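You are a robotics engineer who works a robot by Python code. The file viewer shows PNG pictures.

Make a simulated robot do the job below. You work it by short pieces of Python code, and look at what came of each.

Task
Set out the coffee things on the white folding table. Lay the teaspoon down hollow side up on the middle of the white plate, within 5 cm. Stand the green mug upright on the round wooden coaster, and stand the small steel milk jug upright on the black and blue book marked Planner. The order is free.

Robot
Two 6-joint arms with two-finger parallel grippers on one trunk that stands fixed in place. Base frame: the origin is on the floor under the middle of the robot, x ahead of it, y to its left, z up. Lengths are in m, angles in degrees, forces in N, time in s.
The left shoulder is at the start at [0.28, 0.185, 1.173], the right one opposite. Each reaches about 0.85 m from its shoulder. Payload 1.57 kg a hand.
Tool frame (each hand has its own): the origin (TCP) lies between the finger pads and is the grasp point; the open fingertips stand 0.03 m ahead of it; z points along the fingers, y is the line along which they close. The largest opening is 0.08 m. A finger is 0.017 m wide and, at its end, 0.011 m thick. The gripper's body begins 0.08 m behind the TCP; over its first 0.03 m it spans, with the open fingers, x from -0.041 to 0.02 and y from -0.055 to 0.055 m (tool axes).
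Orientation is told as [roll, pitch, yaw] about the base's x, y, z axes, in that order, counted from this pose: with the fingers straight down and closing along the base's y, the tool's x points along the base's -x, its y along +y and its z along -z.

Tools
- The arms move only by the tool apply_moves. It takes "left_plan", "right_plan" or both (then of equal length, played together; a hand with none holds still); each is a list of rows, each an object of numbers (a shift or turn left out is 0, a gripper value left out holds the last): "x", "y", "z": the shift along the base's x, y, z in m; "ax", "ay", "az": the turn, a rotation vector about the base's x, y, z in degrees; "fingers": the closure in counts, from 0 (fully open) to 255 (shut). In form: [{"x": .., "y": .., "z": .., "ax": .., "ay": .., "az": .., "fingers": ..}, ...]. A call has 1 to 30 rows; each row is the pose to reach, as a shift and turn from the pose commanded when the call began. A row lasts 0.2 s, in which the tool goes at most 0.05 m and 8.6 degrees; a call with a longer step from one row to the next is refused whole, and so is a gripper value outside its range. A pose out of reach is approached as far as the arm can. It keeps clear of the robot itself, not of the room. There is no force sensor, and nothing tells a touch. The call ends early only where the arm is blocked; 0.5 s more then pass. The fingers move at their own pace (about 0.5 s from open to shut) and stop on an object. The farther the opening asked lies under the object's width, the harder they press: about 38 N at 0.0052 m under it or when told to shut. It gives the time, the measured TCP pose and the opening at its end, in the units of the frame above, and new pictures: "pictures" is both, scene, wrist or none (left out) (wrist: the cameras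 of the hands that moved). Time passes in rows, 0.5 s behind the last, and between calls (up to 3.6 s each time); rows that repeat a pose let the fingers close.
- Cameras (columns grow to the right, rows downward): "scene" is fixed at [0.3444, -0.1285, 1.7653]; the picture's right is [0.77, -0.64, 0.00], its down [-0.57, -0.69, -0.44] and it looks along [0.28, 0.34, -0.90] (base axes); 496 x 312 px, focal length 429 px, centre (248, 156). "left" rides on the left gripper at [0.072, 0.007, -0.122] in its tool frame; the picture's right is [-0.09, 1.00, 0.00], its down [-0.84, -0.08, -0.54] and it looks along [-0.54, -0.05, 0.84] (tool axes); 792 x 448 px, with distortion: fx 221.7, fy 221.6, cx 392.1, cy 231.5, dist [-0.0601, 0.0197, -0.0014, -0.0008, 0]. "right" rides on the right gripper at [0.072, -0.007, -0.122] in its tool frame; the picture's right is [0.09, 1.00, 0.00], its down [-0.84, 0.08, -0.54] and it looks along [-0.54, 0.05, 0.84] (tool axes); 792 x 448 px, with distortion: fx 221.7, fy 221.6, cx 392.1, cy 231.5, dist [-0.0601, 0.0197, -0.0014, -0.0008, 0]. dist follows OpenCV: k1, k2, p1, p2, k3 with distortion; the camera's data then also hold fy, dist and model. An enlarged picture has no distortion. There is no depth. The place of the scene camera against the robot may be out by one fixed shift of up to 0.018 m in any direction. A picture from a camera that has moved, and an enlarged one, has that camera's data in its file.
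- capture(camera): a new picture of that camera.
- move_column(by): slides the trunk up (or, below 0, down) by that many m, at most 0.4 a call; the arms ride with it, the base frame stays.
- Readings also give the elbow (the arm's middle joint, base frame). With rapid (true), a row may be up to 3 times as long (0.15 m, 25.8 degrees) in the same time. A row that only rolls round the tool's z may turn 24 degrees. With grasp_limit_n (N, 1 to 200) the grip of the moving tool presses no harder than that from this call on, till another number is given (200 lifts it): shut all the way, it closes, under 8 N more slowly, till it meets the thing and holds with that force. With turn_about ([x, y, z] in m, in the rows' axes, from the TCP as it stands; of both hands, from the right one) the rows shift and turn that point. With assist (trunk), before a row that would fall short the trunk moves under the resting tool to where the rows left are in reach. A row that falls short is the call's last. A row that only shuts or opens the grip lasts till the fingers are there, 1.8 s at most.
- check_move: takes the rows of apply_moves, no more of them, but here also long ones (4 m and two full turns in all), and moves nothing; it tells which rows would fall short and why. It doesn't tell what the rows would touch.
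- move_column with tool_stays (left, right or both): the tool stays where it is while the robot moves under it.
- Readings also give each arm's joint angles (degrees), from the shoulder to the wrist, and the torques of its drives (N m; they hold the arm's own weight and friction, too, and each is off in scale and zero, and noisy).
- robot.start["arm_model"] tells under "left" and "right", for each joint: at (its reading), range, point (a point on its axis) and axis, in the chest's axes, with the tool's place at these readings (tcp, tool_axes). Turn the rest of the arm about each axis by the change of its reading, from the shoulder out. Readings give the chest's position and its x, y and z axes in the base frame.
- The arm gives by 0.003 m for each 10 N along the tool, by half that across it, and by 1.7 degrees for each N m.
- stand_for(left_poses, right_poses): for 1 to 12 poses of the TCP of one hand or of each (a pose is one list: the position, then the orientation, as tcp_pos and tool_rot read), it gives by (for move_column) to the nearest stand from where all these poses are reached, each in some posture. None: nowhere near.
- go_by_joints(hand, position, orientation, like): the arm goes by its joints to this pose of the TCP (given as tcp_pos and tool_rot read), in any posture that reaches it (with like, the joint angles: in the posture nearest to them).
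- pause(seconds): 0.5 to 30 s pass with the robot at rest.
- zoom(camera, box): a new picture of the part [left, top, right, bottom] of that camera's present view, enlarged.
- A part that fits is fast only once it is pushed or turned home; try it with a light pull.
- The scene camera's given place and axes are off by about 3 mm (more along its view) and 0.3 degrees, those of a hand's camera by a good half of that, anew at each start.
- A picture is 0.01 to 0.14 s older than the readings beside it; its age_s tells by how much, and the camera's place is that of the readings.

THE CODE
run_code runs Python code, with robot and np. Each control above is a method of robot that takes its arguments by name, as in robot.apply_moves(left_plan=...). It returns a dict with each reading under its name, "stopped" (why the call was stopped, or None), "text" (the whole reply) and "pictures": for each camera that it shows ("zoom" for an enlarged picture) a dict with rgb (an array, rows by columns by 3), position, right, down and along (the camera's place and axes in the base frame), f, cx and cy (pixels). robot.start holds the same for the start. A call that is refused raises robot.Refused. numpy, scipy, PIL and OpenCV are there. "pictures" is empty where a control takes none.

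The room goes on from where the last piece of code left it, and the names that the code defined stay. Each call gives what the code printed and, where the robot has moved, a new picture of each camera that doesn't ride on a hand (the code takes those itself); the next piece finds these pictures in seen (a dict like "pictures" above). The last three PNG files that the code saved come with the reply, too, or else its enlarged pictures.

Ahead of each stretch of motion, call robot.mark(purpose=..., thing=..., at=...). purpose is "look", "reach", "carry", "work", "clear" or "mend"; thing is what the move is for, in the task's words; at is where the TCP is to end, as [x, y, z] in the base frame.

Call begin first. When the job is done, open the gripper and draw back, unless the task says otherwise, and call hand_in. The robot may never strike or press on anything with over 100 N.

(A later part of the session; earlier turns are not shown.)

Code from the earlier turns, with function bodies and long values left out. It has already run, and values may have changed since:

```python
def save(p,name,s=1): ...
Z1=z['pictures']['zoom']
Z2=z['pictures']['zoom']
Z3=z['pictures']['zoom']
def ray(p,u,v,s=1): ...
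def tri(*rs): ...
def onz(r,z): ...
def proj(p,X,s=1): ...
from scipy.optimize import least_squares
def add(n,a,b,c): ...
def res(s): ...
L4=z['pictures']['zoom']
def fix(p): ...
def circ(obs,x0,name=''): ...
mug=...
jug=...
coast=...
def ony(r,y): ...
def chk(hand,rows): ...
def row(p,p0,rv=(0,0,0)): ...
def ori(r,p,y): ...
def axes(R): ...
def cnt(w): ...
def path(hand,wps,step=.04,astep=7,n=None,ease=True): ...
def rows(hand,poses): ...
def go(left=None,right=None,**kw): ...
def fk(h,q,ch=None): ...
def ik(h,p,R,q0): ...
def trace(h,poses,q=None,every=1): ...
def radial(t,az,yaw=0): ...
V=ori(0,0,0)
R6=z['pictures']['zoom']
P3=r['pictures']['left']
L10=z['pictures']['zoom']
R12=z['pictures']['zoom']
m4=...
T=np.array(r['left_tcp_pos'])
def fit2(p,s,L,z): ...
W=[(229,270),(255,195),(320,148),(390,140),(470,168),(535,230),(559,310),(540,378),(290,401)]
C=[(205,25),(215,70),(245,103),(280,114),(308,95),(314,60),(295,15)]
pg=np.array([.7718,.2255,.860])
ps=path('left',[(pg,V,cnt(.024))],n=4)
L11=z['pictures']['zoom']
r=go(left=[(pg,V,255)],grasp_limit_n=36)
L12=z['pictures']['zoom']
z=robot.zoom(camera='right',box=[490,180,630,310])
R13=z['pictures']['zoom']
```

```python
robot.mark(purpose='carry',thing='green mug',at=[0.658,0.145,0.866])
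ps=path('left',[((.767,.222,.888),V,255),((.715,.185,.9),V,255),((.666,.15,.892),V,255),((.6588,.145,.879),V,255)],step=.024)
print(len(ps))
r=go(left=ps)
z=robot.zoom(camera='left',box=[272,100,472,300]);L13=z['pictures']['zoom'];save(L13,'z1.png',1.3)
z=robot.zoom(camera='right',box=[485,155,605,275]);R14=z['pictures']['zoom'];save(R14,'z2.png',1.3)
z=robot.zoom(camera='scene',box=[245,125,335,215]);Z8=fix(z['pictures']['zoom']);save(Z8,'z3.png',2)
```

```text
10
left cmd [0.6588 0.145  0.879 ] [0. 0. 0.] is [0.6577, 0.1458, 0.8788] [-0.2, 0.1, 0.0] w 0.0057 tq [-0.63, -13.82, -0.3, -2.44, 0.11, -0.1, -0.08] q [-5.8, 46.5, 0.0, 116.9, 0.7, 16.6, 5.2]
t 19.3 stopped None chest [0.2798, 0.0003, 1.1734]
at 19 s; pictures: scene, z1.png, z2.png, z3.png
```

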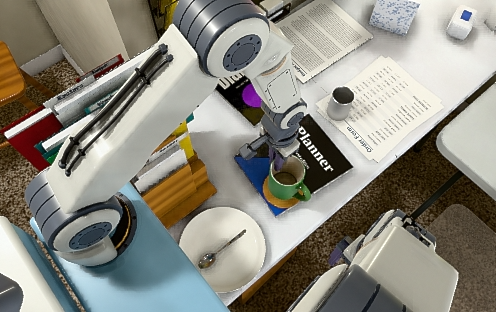

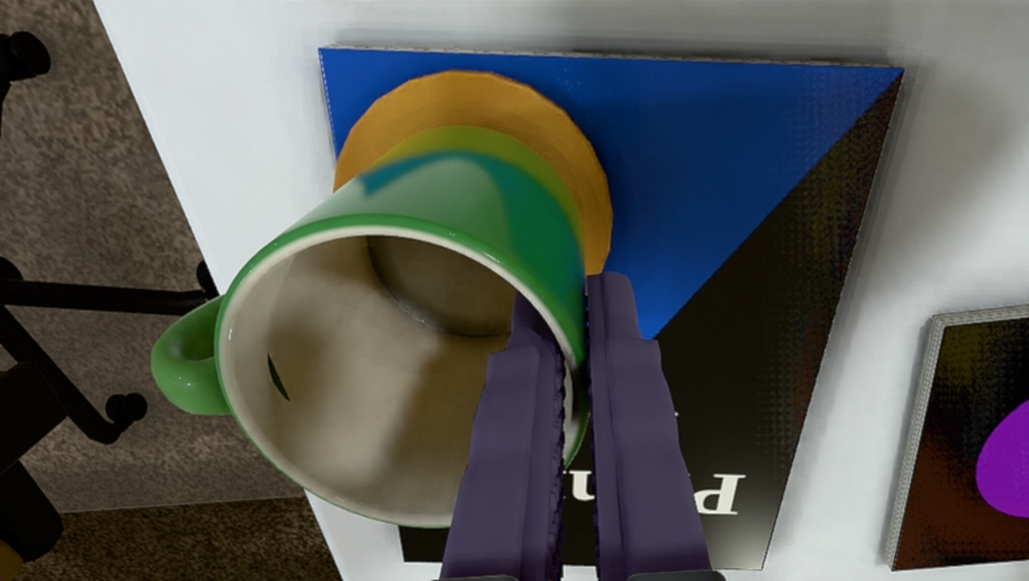

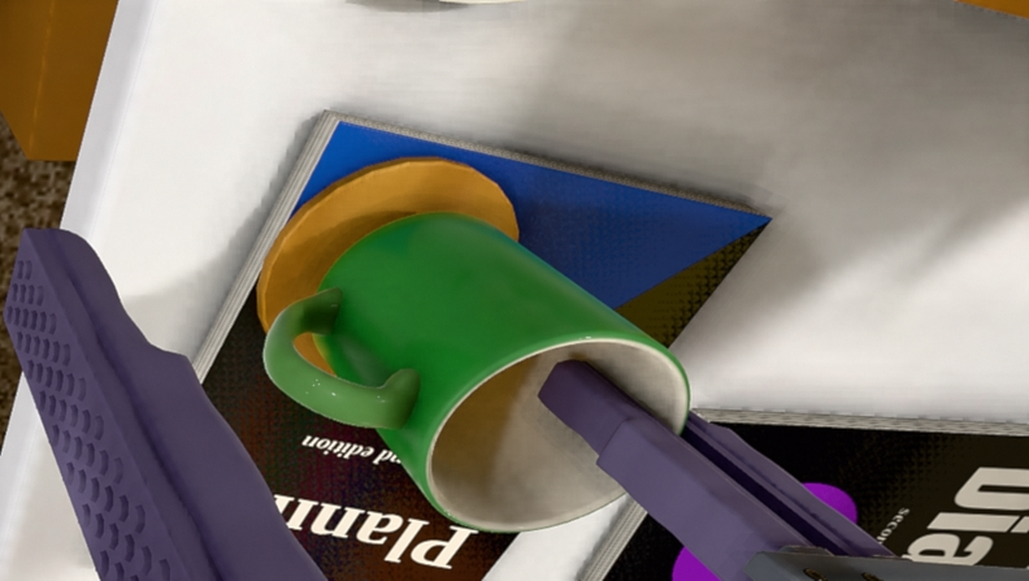

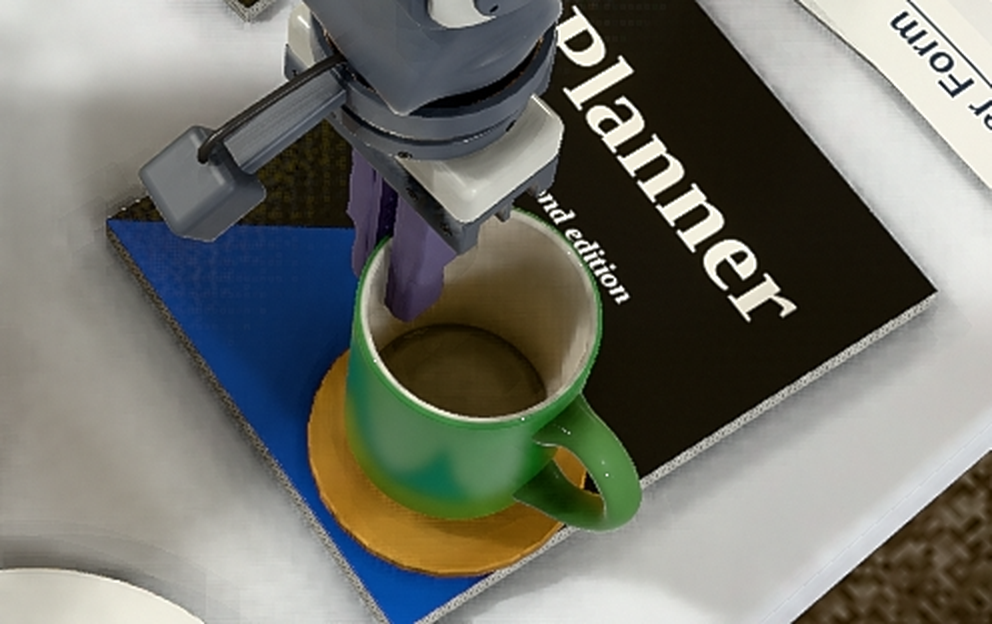

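```python
print('scene rim',fit2(Z8,2,[(361,300),(385,240),(525,210),(580,260),(598,320),(575,385),(490,420),(410,395),(370,345)],.883))
print('scene base',fit2(Z8,2,[(346,420),(360,470),(400,505),(455,519),(505,505)],.789))
print('scene coaster',fit2(Z8,2,[(307,425),(320,380),(325,500),(380,555),(450,573),(510,562),(560,530)],.774))
print('left rim',fit2(L13,1.3,[(219,340),(245,275),(310,234),(380,226),(460,243),(530,295),(570,355),(250,435),(330,503),(410,524)],.883))
print('left coaster',fit2(L13,1.3,[(335,185),(360,120),(410,80),(460,71),(530,92),(585,145),(612,215),(603,265)],.774))
print('left base',fit2(L13,1.3,[(410,140),(440,128),(475,127),(520,143),(555,175),(578,220)],.789))
```

```text
scene rim (array([0.6629, 0.1082, 0.0388]), np.float64(0.001))
scene base (array([0.6594, 0.1093, 0.0363]), np.float64(0.0002))
scene coaster (array([0.6607, 0.1084, 0.0512]), np.float64(0.0003))
left rim (array([0.6608, 0.1066, 0.0399]), np.float64(0.0008))
left coaster (array([0.6576, 0.1087, 0.0508]), np.float64(0.0009))
left base (array([0.659 , 0.1096, 0.0383]), np.float64(0.0004))
at 19 s; pictures: none, as the robot has not moved
```

```python
pp=np.array([.6585,.1448,.8655])
r=go(left=[(pp+[0,0,.006],V,255),(pp+[0,0,.0015],V,255),(pp,V,255)])
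z=robot.zoom(camera='right',box=[490,160,590,260]);R15=z['pictures']['zoom'];save(R15,'z1.png',1.3)
z=robot.zoom(camera='left',box=[272,100,472,300]);L14=z['pictures']['zoom'];save(L14,'z2.png',1.3)
def prof(p,s,L,c):
    out=[]
    for u,v in L:
        o,d=ray(p,u,v,s);t=(np.array(c)-o[:2])@d[:2]/(d[:2]@d[:2]);X=o+t*d
        out.append((round(X[2],3),round(np.linalg.norm(X[:2]-c),4)))
    return out
print(prof(R6,1.3,[(403,170),(397,230),(393,280),(397,320),(402,350),(641,170),(643,240),(643,310),(638,345),(632,368)],(.927,.182)))
print(prof(Z3,2,[(297,410),(310,340),(330,285),(352,245),(572,450),(595,390),(612,330),(614,305)],jug[:2]))
print(prof(L4,1.3,[(415,210),(405,260),(403,300),(630,185),(620,260),(605,315),(592,345)],jug[:2]))
print(fit2(R6,1.3,[(380,425),(410,370),(470,343),(520,339),(590,358),(642,425),(610,490),(510,519),(420,490)],.8425))
```

```text
left cmd [0.6585 0.1448 0.8655] [0. 0. 0.] is [0.6572, 0.1469, 0.8662] [-0.8, 0.0, 0.0] w 0.0057 tq [-0.93, -12.25, -0.32, -2.75, 0.09, -0.27, 0.03] q [-5.4, 48.5, 0.0, 116.5, 2.9, 15.0, 2.6]
t 20.2 stopped None chest [0.2795, 0.0004, 1.1736]
[(np.float64(0.764), np.float64(0.0324)), (np.float64(0.788), np.float64(0.0312)), (np.float64(0.805), np.float64(0.0301)), (np.float64(0.818), np.float64(0.0276)), (np.float64(0.826), np.float64(0.0254)), (np.float64(0.758), np.float64(0.0301)), (np.float64(0.786), np.float64(0.0298)), (np.float64(0.81), np.float64(0.0291)), (np.float64(0.821), np.float64(0.0276)), (np.float64(0.828), np.float64(0.0261))]
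[(np.float64(0.752), np.float64(0.0291)), (np.float64(0.78), np.float64(0.0308)), (np.float64(0.802), np.float64(0.0302)), (np.float64(0.818), np.float64(0.0283)), (np.float64(0.771), np.float64(0.0301)), (np.float64(0.795), np.float64(0.0299)), (np.float64(0.817), np.float64(0.0285)), (np.float64(0.826), np.float64(0.027))]
[(np.float64(0.783), np.float64(0.0302)), (np.float64(0.803), np.float64(0.0298)), (np.float64(0.818), np.float64(0.028)), (np.float64(0.759), np.float64(0.0289)), (np.float64(0.79), np.float64(0.0288)), (np.float64(0.812), np.float64(0.0265)), (np.float64(0.824), np.float64(0.0241))]
(array([0.931 , 0.1822, 0.0281]), np.float64(0.0003))
at 20 s; pictures: scene, z1.png, z2.png
```

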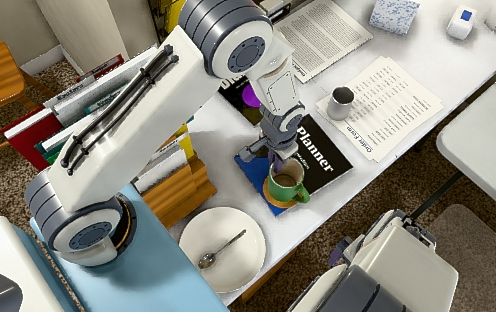

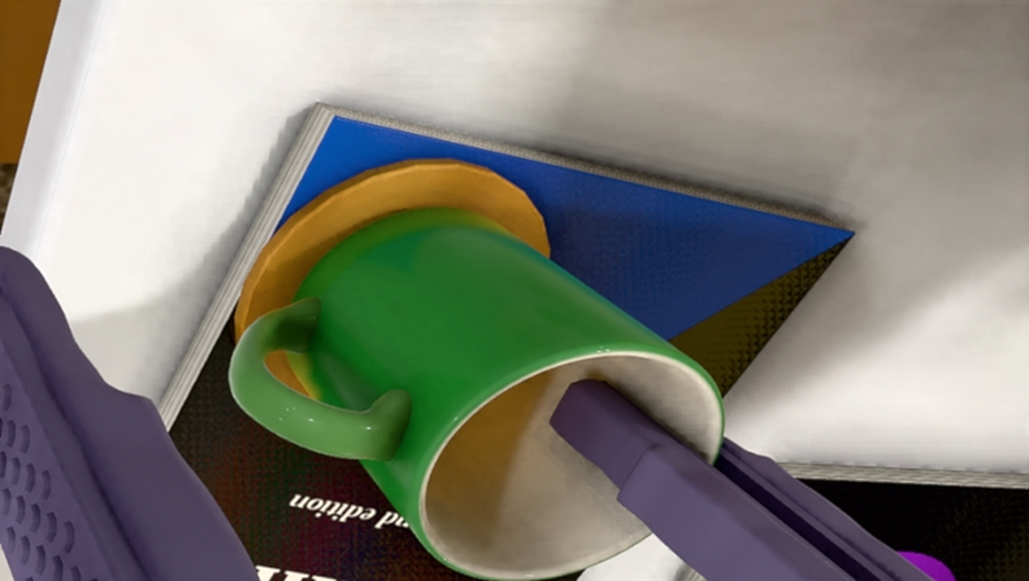

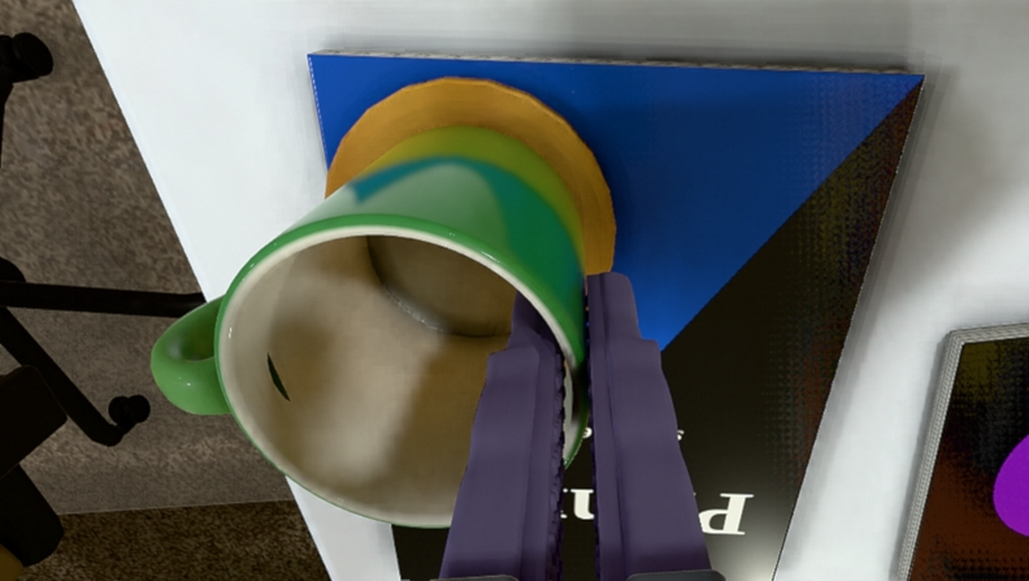

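```python
robot.mark(purpose='clear',thing='green mug',at=[0.66,0.145,0.925])
A=ori(0,-22,0);tz=axes(A)[:,2]
G=np.array([.9265,.183,.811]);pre=G-.072*tz
first=[(pp,V,cnt(.026)),(pp+[0,0,.012],V,cnt(.026)),(pp+[0,0,.04],V,cnt(.026)),(pp+[.004,.001,.062],V,cnt(.026))]
r=go(left=first)
robot.mark(purpose='reach',thing='steel milk jug',at=G.tolist())
ps=path('left',[((.77,.165,.945),ori(0,-10,0),cnt(.06)),((.87,.181,.915),ori(0,-20,0),0),(pre,A,0)],step=.04)
print(len(ps));chk('left',rows('left',ps+[(G,A,0)]))
r=go(left=ps,pictures='wrist');P4=r['pictures']['left'];save(P4,'l.png')
z=robot.zoom(camera='left',box=[302,120,482,270]);L15=z['pictures']['zoom'];save(L15,'z1.png',1.3)
z=robot.zoom(camera='scene',box=[245,135,335,220]);Z9=fix(z['pictures']['zoom']);save(Z9,'z2.png',2)
```

```text
left cmd [0.6625 0.1458 0.9275] [0. 0. 0.] is [0.66, 0.1447, 0.928] [-0.1, 0.1, 0.0] w 0.0254 tq [-0.85, -12.7, -0.35, -2.97, 0.03, 0.09, -0.08] q [-5.9, 39.0, 0.0, 117.7, 0.2, 23.4, 5.7]
t 21.7 stopped None chest [0.2797, 0.0003, 1.1734]
9
every row is in reach
left cmd [0.8995 0.183  0.8778] [  0. -22.   0.] is [0.8966, 0.1828, 0.8785] [-0.1, -21.8, -0.1] w 0.0785 tq [-1.31, -17.18, -0.35, -4.45, -0.03, -0.47, -0.02] q [-0.1, 64.8, 0.0, 73.3, 0.4, 20.1, -0.3]
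t 24.0 stopped None chest [0.2797, 0.0003, 1.1734]
at 24 s; pictures: scene, l.png, z1.png, z2.png
```

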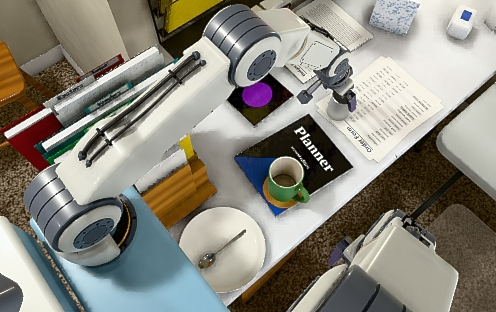

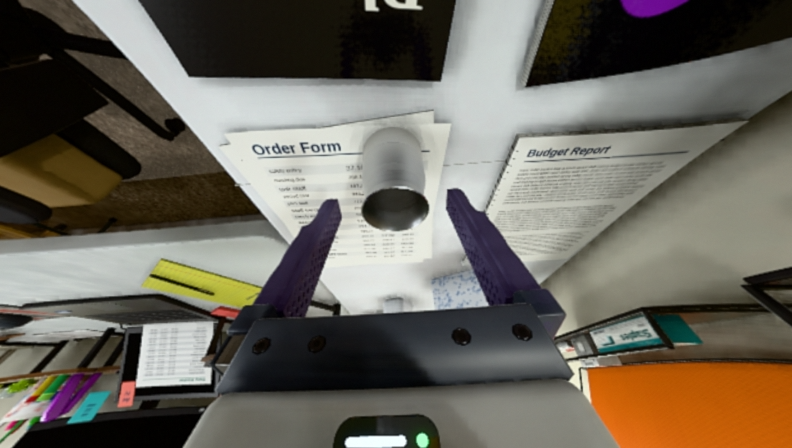

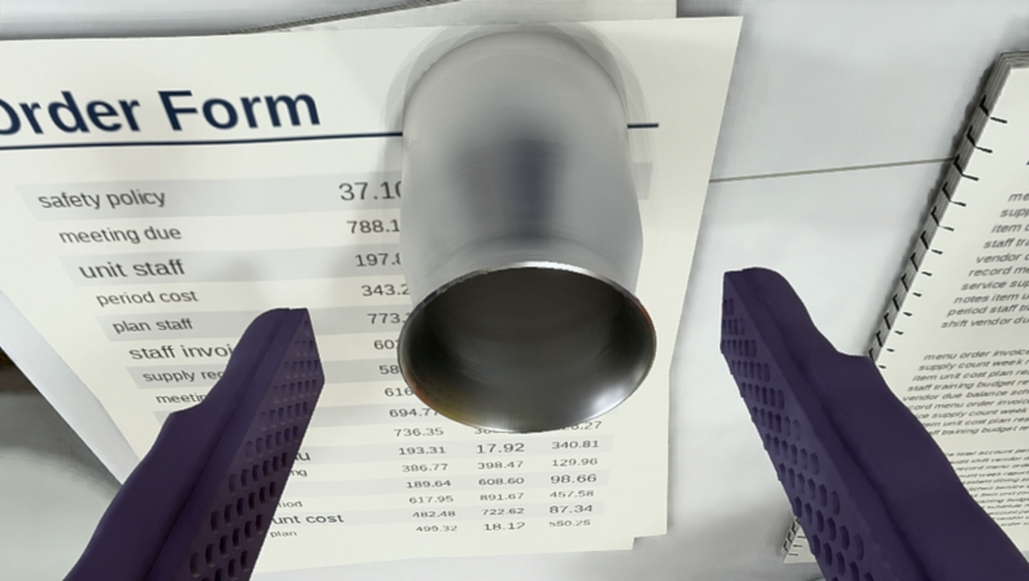

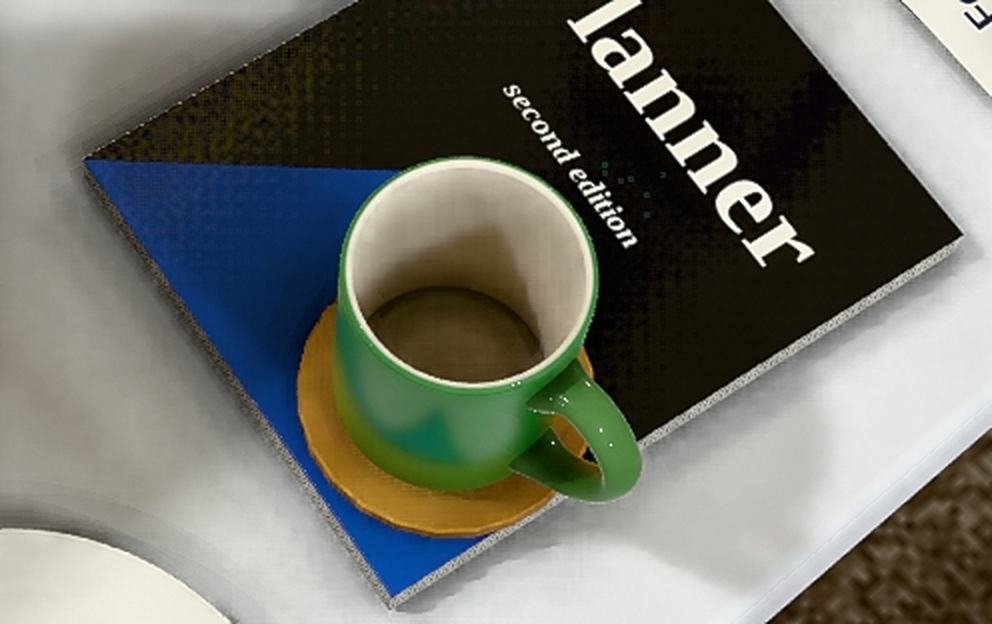

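```python
JR=[(397,350),(420,302),(470,272),(530,262),(600,276),(645,310),(656,345),(630,398),(530,433),(440,410)]
for zz in(.840,.8425,.845):print(zz,fit2(L15,1.3,JR,zz))
print('base',fit2(L15,1.3,[(404,105),(425,65),(470,37),(520,29),(575,42),(610,75),(626,110)],.760))
T=np.array(r['left_tcp_pos']);tzm=axes(ori(*r['left_tool_rot']))[:,2]
def onplane(ry,P,n):
    o,d=ry;return o+d*((P-o)@n)/(d@n)
a=onplane(ray(L15,307,309,1.3),T+.031*tzm,tzm);b=onplane(ray(L15,724,272,1.3),T+.031*tzm,tzm);print(a,b,(a+b)/2-T)
print('paper',tri(ray(L15,742,16,1.3),ray(Z2,648,82,2)))
```

```text
0.84 (array([0.9315, 0.1839, 0.0295]), np.float64(0.0008))
0.8425 (array([0.9286, 0.1841, 0.0289]), np.float64(0.0008))
0.845 (array([0.9257, 0.1842, 0.0283]), np.float64(0.0008))
base (array([0.9297, 0.1834, 0.0319]), np.float64(0.0003))
[0.90239443 0.14177819 0.84753559] [0.9022608  0.22400721 0.84727017] [ 5.72761124e-03  9.26968074e-05 -3.10971243e-02]
paper (array([0.9084, 0.2468, 0.7478]), [0.0007, 0.0007])
at 24 s; pictures: none, as the robot has not moved
```

```python
G=np.array([.9275,.184,.8105])
r=go(left=path('left',[(G,A,0)],n=4))
z=robot.zoom(camera='left',box=[292,120,492,320]);L16=z['pictures']['zoom'];save(L16,'z1.png',1.3)
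r=go(left=[(G,A,255)],grasp_limit_n=25)
z=robot.zoom(camera='left',box=[292,120,492,320]);L17=z['pictures']['zoom'];save(L17,'z2.png',1.3)
z=robot.zoom(camera='scene',box=[295,65,385,135]);Z10=fix(z['pictures']['zoom']);save(Z10,'z3.png',2)
Tj=np.array(r['left_tcp_pos'])
```

```text
left cmd [0.9275 0.184  0.8105] [  0. -22.   0.] is [0.9261, 0.1848, 0.8108] [-0.1, -21.8, 0.0] w 0.0785 tq [-1.52, -18.14, -0.33, -4.55, -0.06, -0.46, 0.0] q [0.1, 79.4, 0.0, 55.0, 0.5, 23.8, -0.5]
t 25.3 stopped None chest [0.2797, 0.0003, 1.1734]
left cmd [0.9275 0.184  0.8105] [  0. -22.   0.] is [0.9262, 0.1837, 0.81] [0.1, -21.9, -0.2] w 0.0575 tq [-1.11, -18.49, -0.3, -4.98, -0.06, -0.56, -0.04] q [-0.1, 79.3, 0.0, 55.4, -0.3, 23.3, 0.2]
t 26.6 stopped None chest [0.2797, 0.0003, 1.1734]
at 27 s; pictures: scene, z1.png, z2.png, z3.png
```

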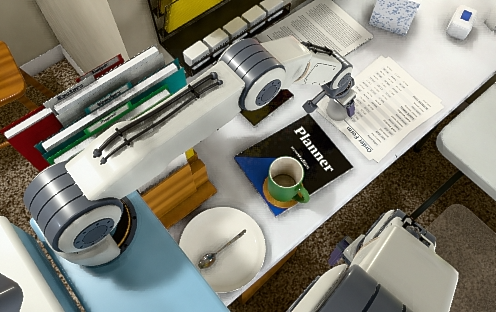

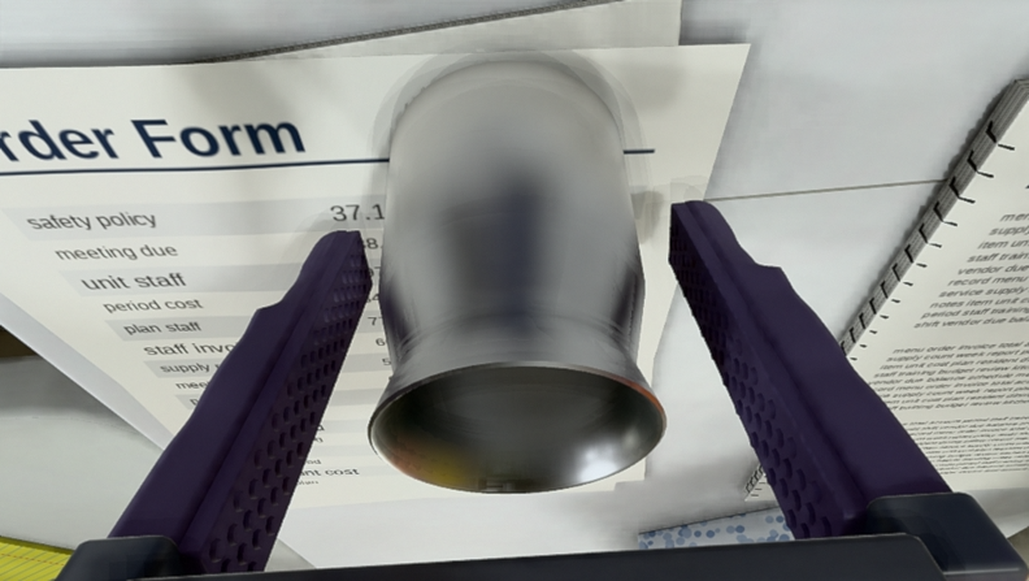

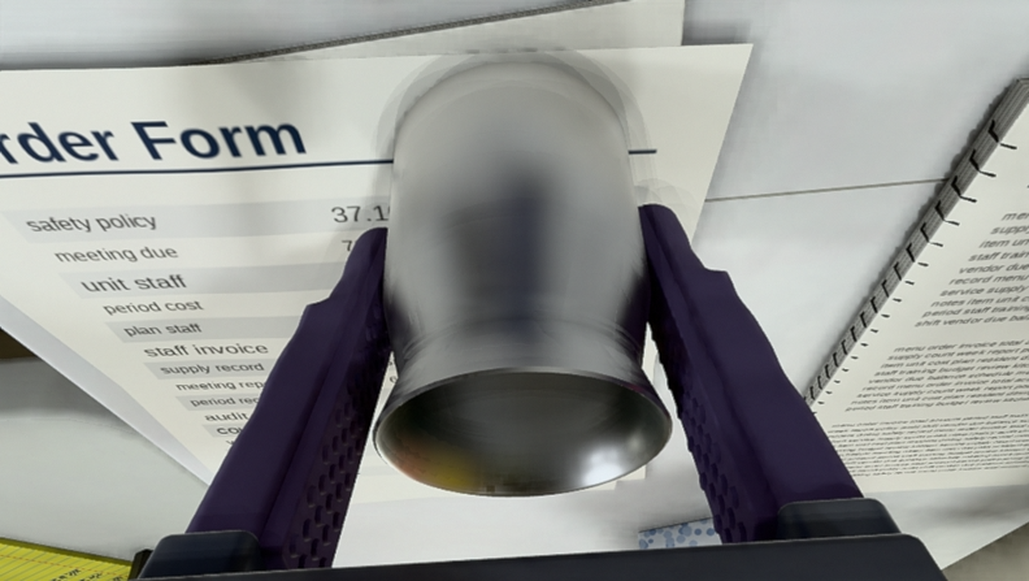

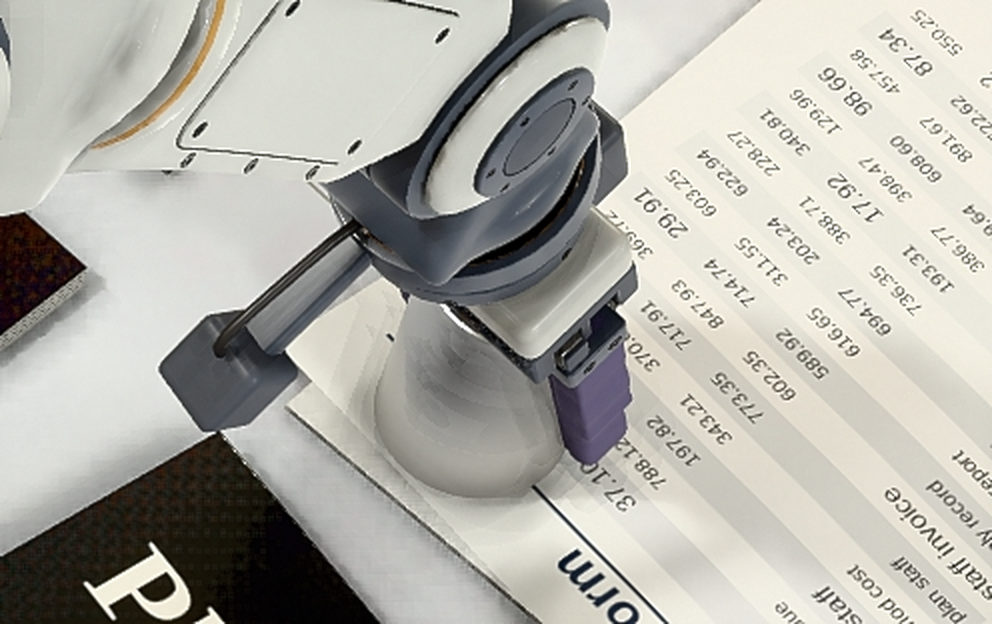

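```python
def inpl(p): return ori(0,-22,np.degrees(np.arctan2(p[1]-.185,p[0]-.28)))
PJ=np.array([.782,.16,.821]);B=inpl(PJ)
robot.mark(purpose='carry',thing='steel milk jug',at=PJ.tolist())
w=[G+[-.004,-.001,.028],np.array([.86,.173,.853]),PJ+[.01,.002,.026],PJ+[0,0,.010]]
ps=path('left',[(p,inpl(p),255) for p in w],step=.026)
print(len(ps));trace('left',ps+[(PJ,B,255)],r['left_joint angles'],2)
c=robot.check_move(left_plan=rows('left',ps+[(PJ,B,255)]));print(c['text'])
if 'every row is in reach' in c['text']:
    r=go(left=ps)
    z=robot.zoom(camera='left',box=[292,120,492,320]);L18=z['pictures']['zoom'];save(L18,'z1.png',1.3)
    z=robot.zoom(camera='right',box=[490,190,600,300]);R16=z['pictures']['zoom'];save(R16,'z2.png',1.3)
    z=robot.zoom(camera='scene',box=[245,100,365,210]);Z11=fix(z['pictures']['zoom']);save(Z11,'z3.png',2)
```

```text
10
   [0.927 0.184 0.82 ] [-0. 78.  0. 56. -0. 24.  0.] 0.0
   [0.908 0.18  0.847] [-0. 71.  0. 67.  0. 20. -0.] 0.0
   [0.857 0.173 0.853] [-1. 63.  0. 85. -0. 10.  0.] 0.0
   [0.81  0.165 0.85 ] [-2. 59.  0. 98. -0.  1.  0.] 0.0
   [0.784 0.16  0.836] [ -3.  59.   0. 104.   0.  -5.  -0.] 0.0
   [0.782 0.16  0.821] [ -3.  61.   0. 103.   0.  -6.  -0.] 0.0
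every row is in reach
left cmd [0.782 0.16  0.831] [  0.  -22.   -2.9] is [0.7822, 0.162, 0.8289] [0.1, -21.9, -2.9] w 0.0574 tq [-1.51, -15.25, -0.3, -2.76, -0.02, -0.55, 0.0] q [-2.6, 59.6, 0.0, 104.0, 0.1, -5.7, -0.3]
t 29.0 stopped None chest [0.2798, 0.0003, 1.1734]
at 29 s; pictures: scene, z1.png, z2.png, z3.png
```

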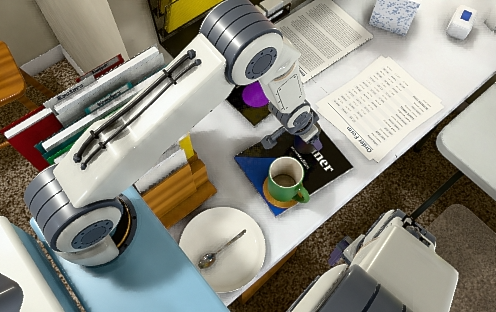

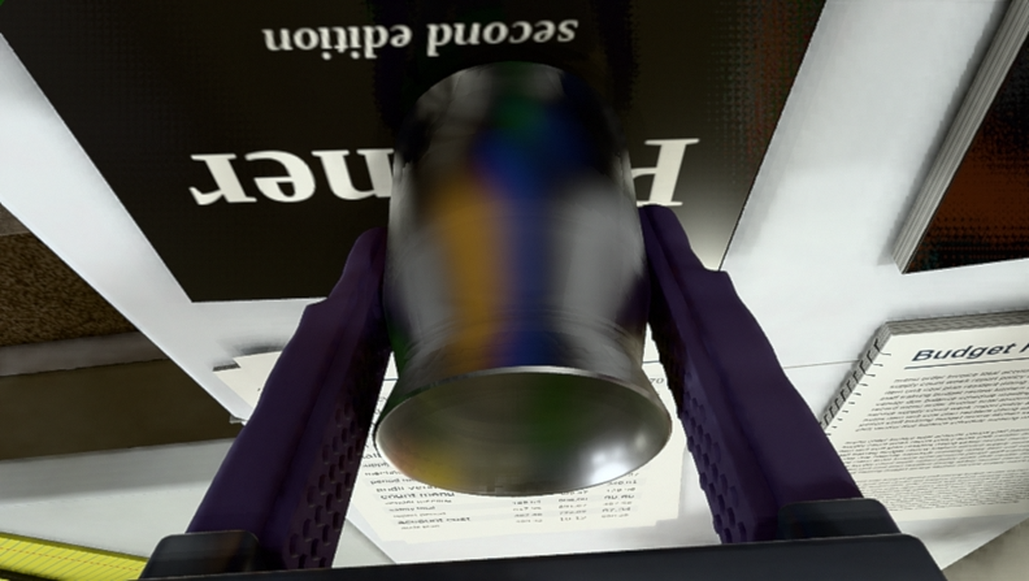

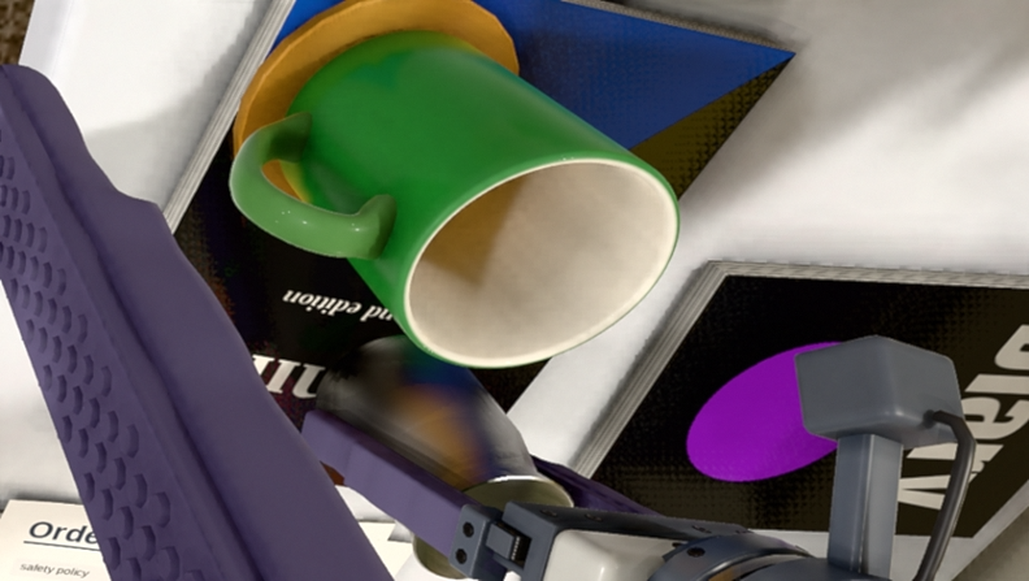

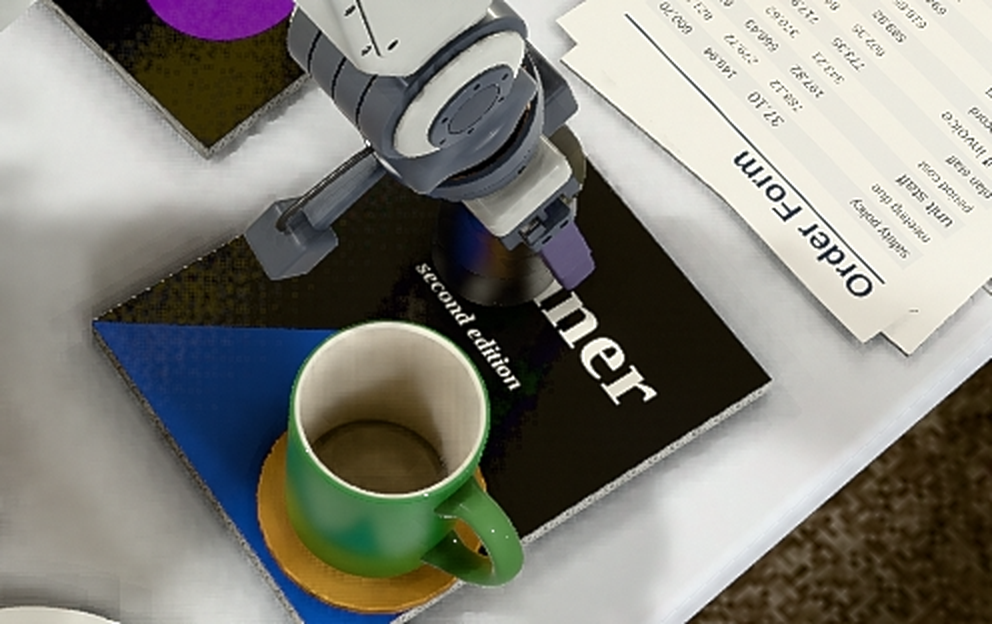

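```python
r=go(left=[(PJ+[0,0,.005],B,255),(PJ+[0,0,.0012],B,255),(PJ,B,255)])
z=robot.zoom(camera='left',box=[292,120,492,320]);L19=z['pictures']['zoom'];save(L19,'z1.png',1.3)
z=robot.zoom(camera='scene',box=[280,115,340,165]);Z12=fix(z['pictures']['zoom']);save(Z12,'z3.png',2)
```

```text
left cmd [0.782 0.16  0.821] [ -0.  -22.   -2.9] is [0.7813, 0.1616, 0.8214] [0.1, -22.0, -3.0] w 0.0574 tq [-0.9, -15.25, -0.3, -2.31, -0.07, -0.53, -0.01] q [-2.7, 61.0, 0.0, 103.3, 0.5, -6.4, -0.6]
t 29.9 stopped None chest [0.2797, 0.0003, 1.1734]
at 30 s; pictures: scene, z1.png, z3.png
```

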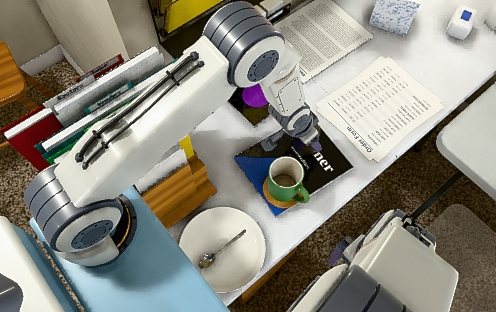

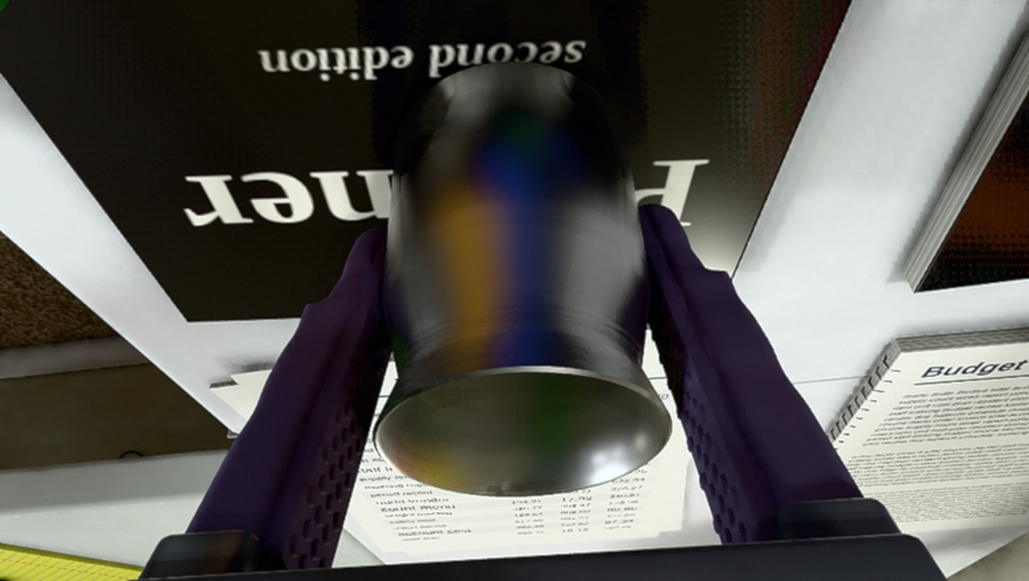

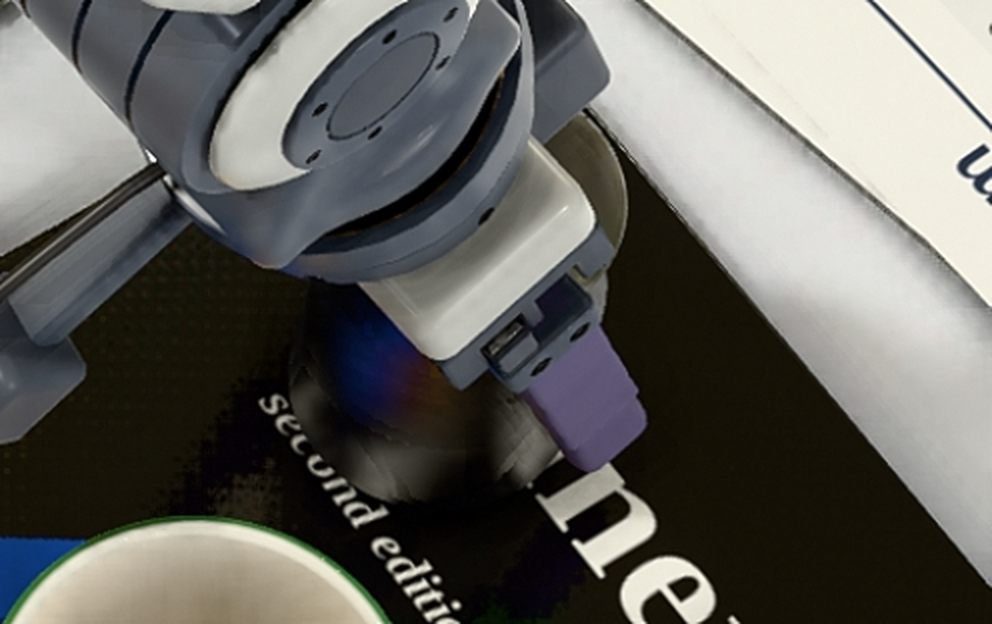

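```python
q=PJ-[0,0,.0015]
r=go(left=[(q,B,255)])
tb=axes(B)[:,2];end=q+np.array([-.03,.006,.16])
robot.mark(purpose='clear',thing='steel milk jug',at=end.tolist())
r=go(left=[(q,B,0),(q-.015*tb,B,0),(q-.045*tb+[.002,0,0],B,0),(q+[-.024,.002,.085],B,0),(q+[-.028,.004,.125],B,0),(q+[-.03,.006,.15],B,0),(end,B,0)],pictures='wrist')
save(r['pictures']['left'],'l.png');P5=r['pictures']['left']
z=robot.zoom(camera='scene',box=[170,95,370,300]);Z13=fix(z['pictures']['zoom']);save(Z13,'z1.png',2)
z=robot.zoom(camera='right',box=[480,160,600,290]);R17=z['pictures']['zoom'];save(R17,'z2.png',1.3)
```

```text
left cmd [0.782  0.16   0.8195] [ -0.  -22.   -2.9] is [0.781, 0.1611, 0.8213] [0.1, -22.1, -2.8] w 0.0574 tq [-1.88, -14.11, -0.32, -1.71, -0.11, -0.15, -0.02] q [-2.8, 61.1, 0.0, 103.4, 0.4, -6.5, -0.5]
t 30.3 stopped None chest [0.2796, 0.0003, 1.1735]
left cmd [0.752  0.166  0.9795] [ -0.  -22.   -2.9] is [0.7512, 0.1684, 0.9819] [0.0, -22.1, -2.8] w 0.0797 tq [-1.23, -12.68, -0.29, -3.75, -0.06, -0.31, -0.01] q [-1.7, 33.9, 0.0, 116.7, 2.9, 7.2, -3.9]
t 32.9 stopped None chest [0.2797, 0.0003, 1.1734]
at 33 s; pictures: scene, l.png, z1.png, z2.png
```

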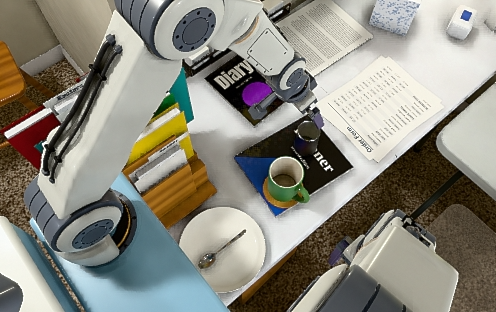

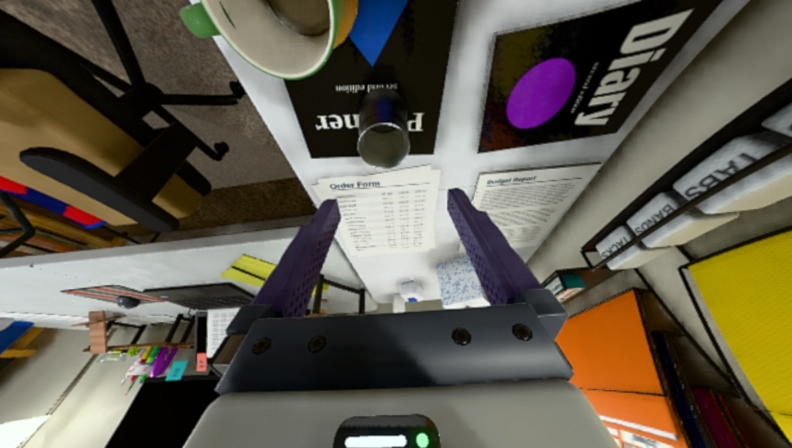

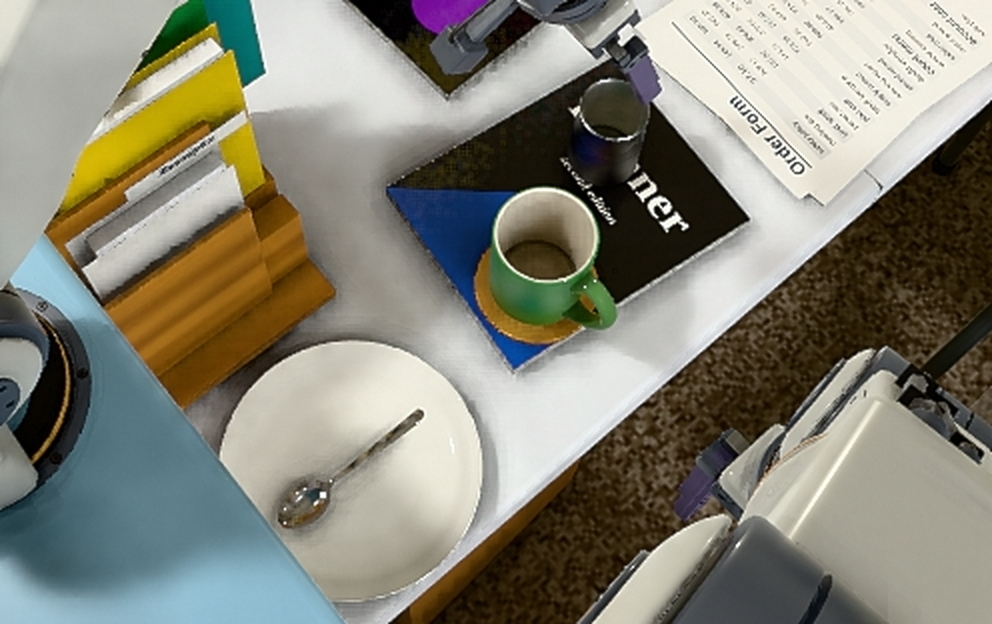

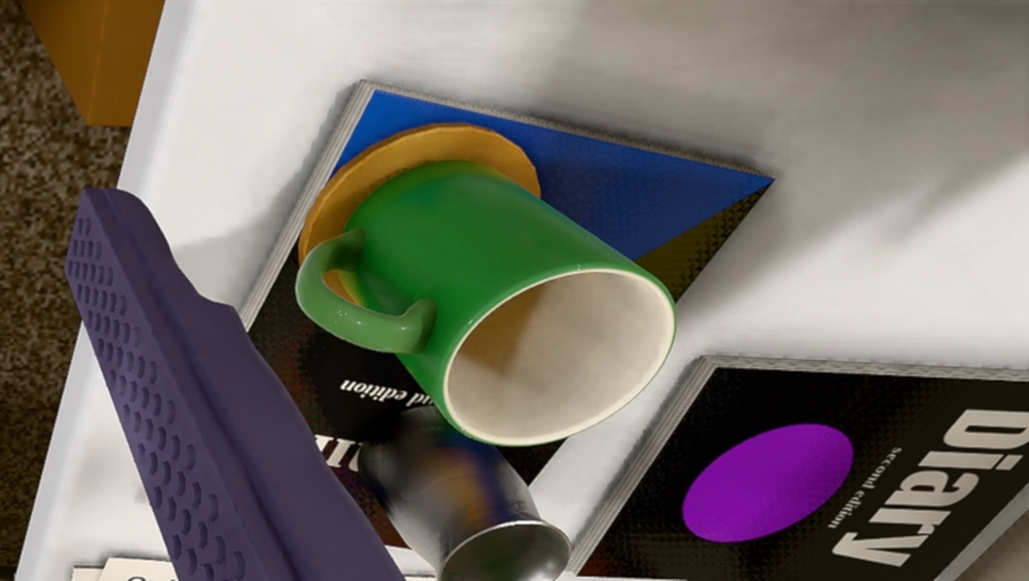

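```python
a=onz(ray(Z13,280,525,2),.775);b=onz(ray(Z13,423,411,2),.767);m=(a+b)/2
pc=fit2(Z13,2,[(220,455),(270,365),(355,340),(440,375),(482,460),(440,570),(350,602)],.775)
print('spoon middle',m,'plate',pc,'off',np.linalg.norm(m[:2]-pc[0][:2]))
print('mug rim',fit2(Z13,2,[(494,230),(510,200),(548,188),(585,203),(598,240),(580,272),(545,283),(510,268)],.870))
print('jug rim',fit2(Z13,2,[(579,110),(590,86),(612,79),(646,115),(635,134),(612,140),(590,130)],.853))
print('book',[onz(ray(Z13,*q_,2),.768) for q_ in [(515,368),(388,186),(749,218)]])
z=robot.zoom(camera='scene',box=[190,222,255,278]);save(z['pictures']['zoom'],'z1.png',2)
z=robot.zoom(camera='scene',box=[280,112,335,162]);save(z['pictures']['zoom'],'z2.png',2)
```

```text
spoon middle [0.45265 0.0864  0.771  ] plate (array([0.4506, 0.0876, 0.1014]), np.float64(0.0022)) off 0.0023753947040439337
mug rim (array([0.6615, 0.1093, 0.0391]), np.float64(0.0008))
jug rim (array([0.7819, 0.1616, 0.0275]), np.float64(0.0008))
book [array([0.6011, 0.067 , 0.768 ]), array([0.6245, 0.2571, 0.768 ]), array([0.8391, 0.0402, 0.768 ])]
at 33 s; pictures: z1.png, z2.png
```

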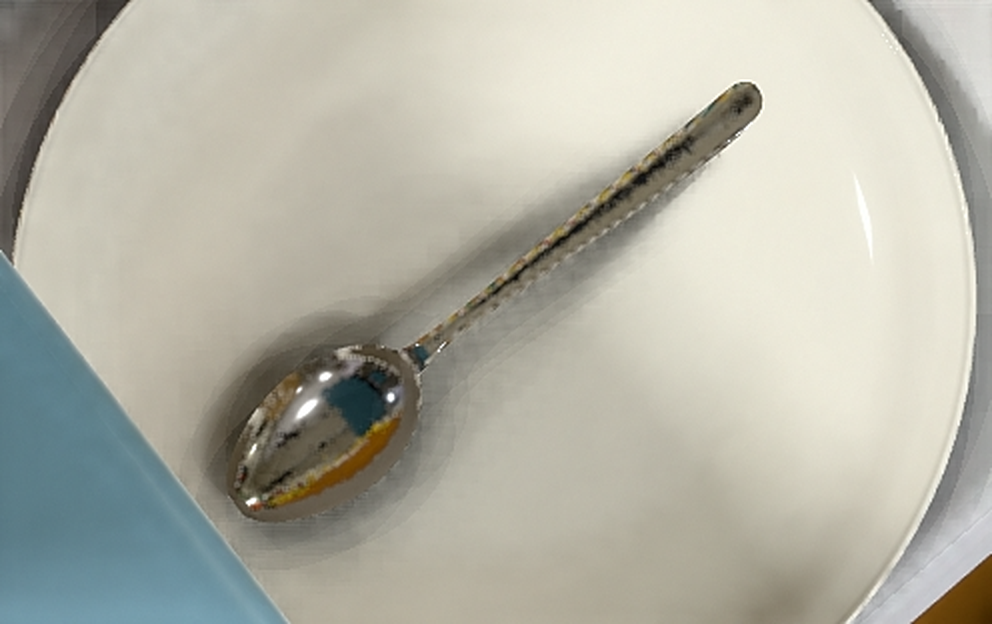

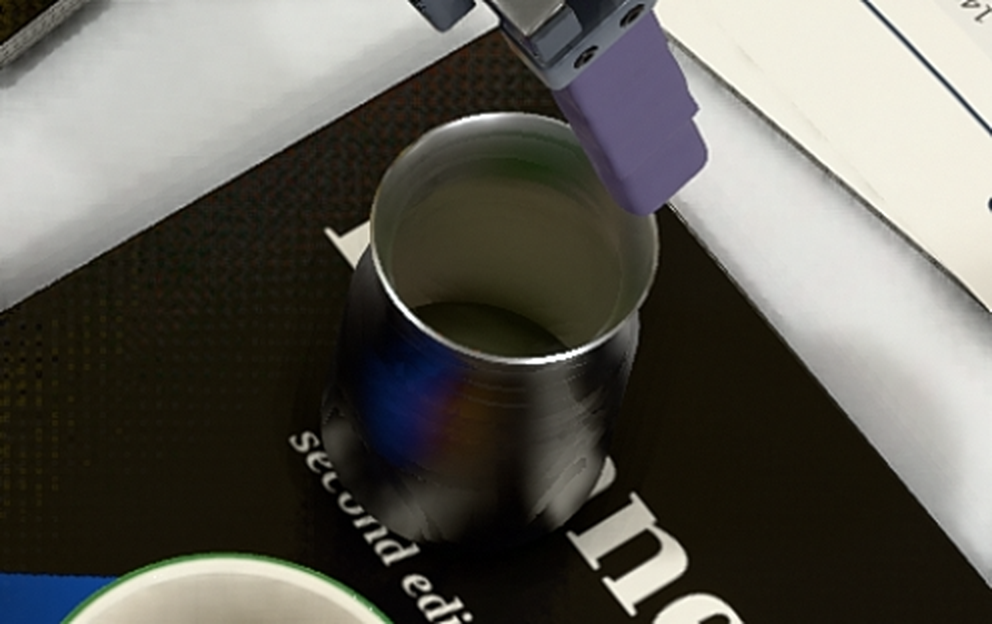

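Request:
hand_in()

```text
Handed in.
```

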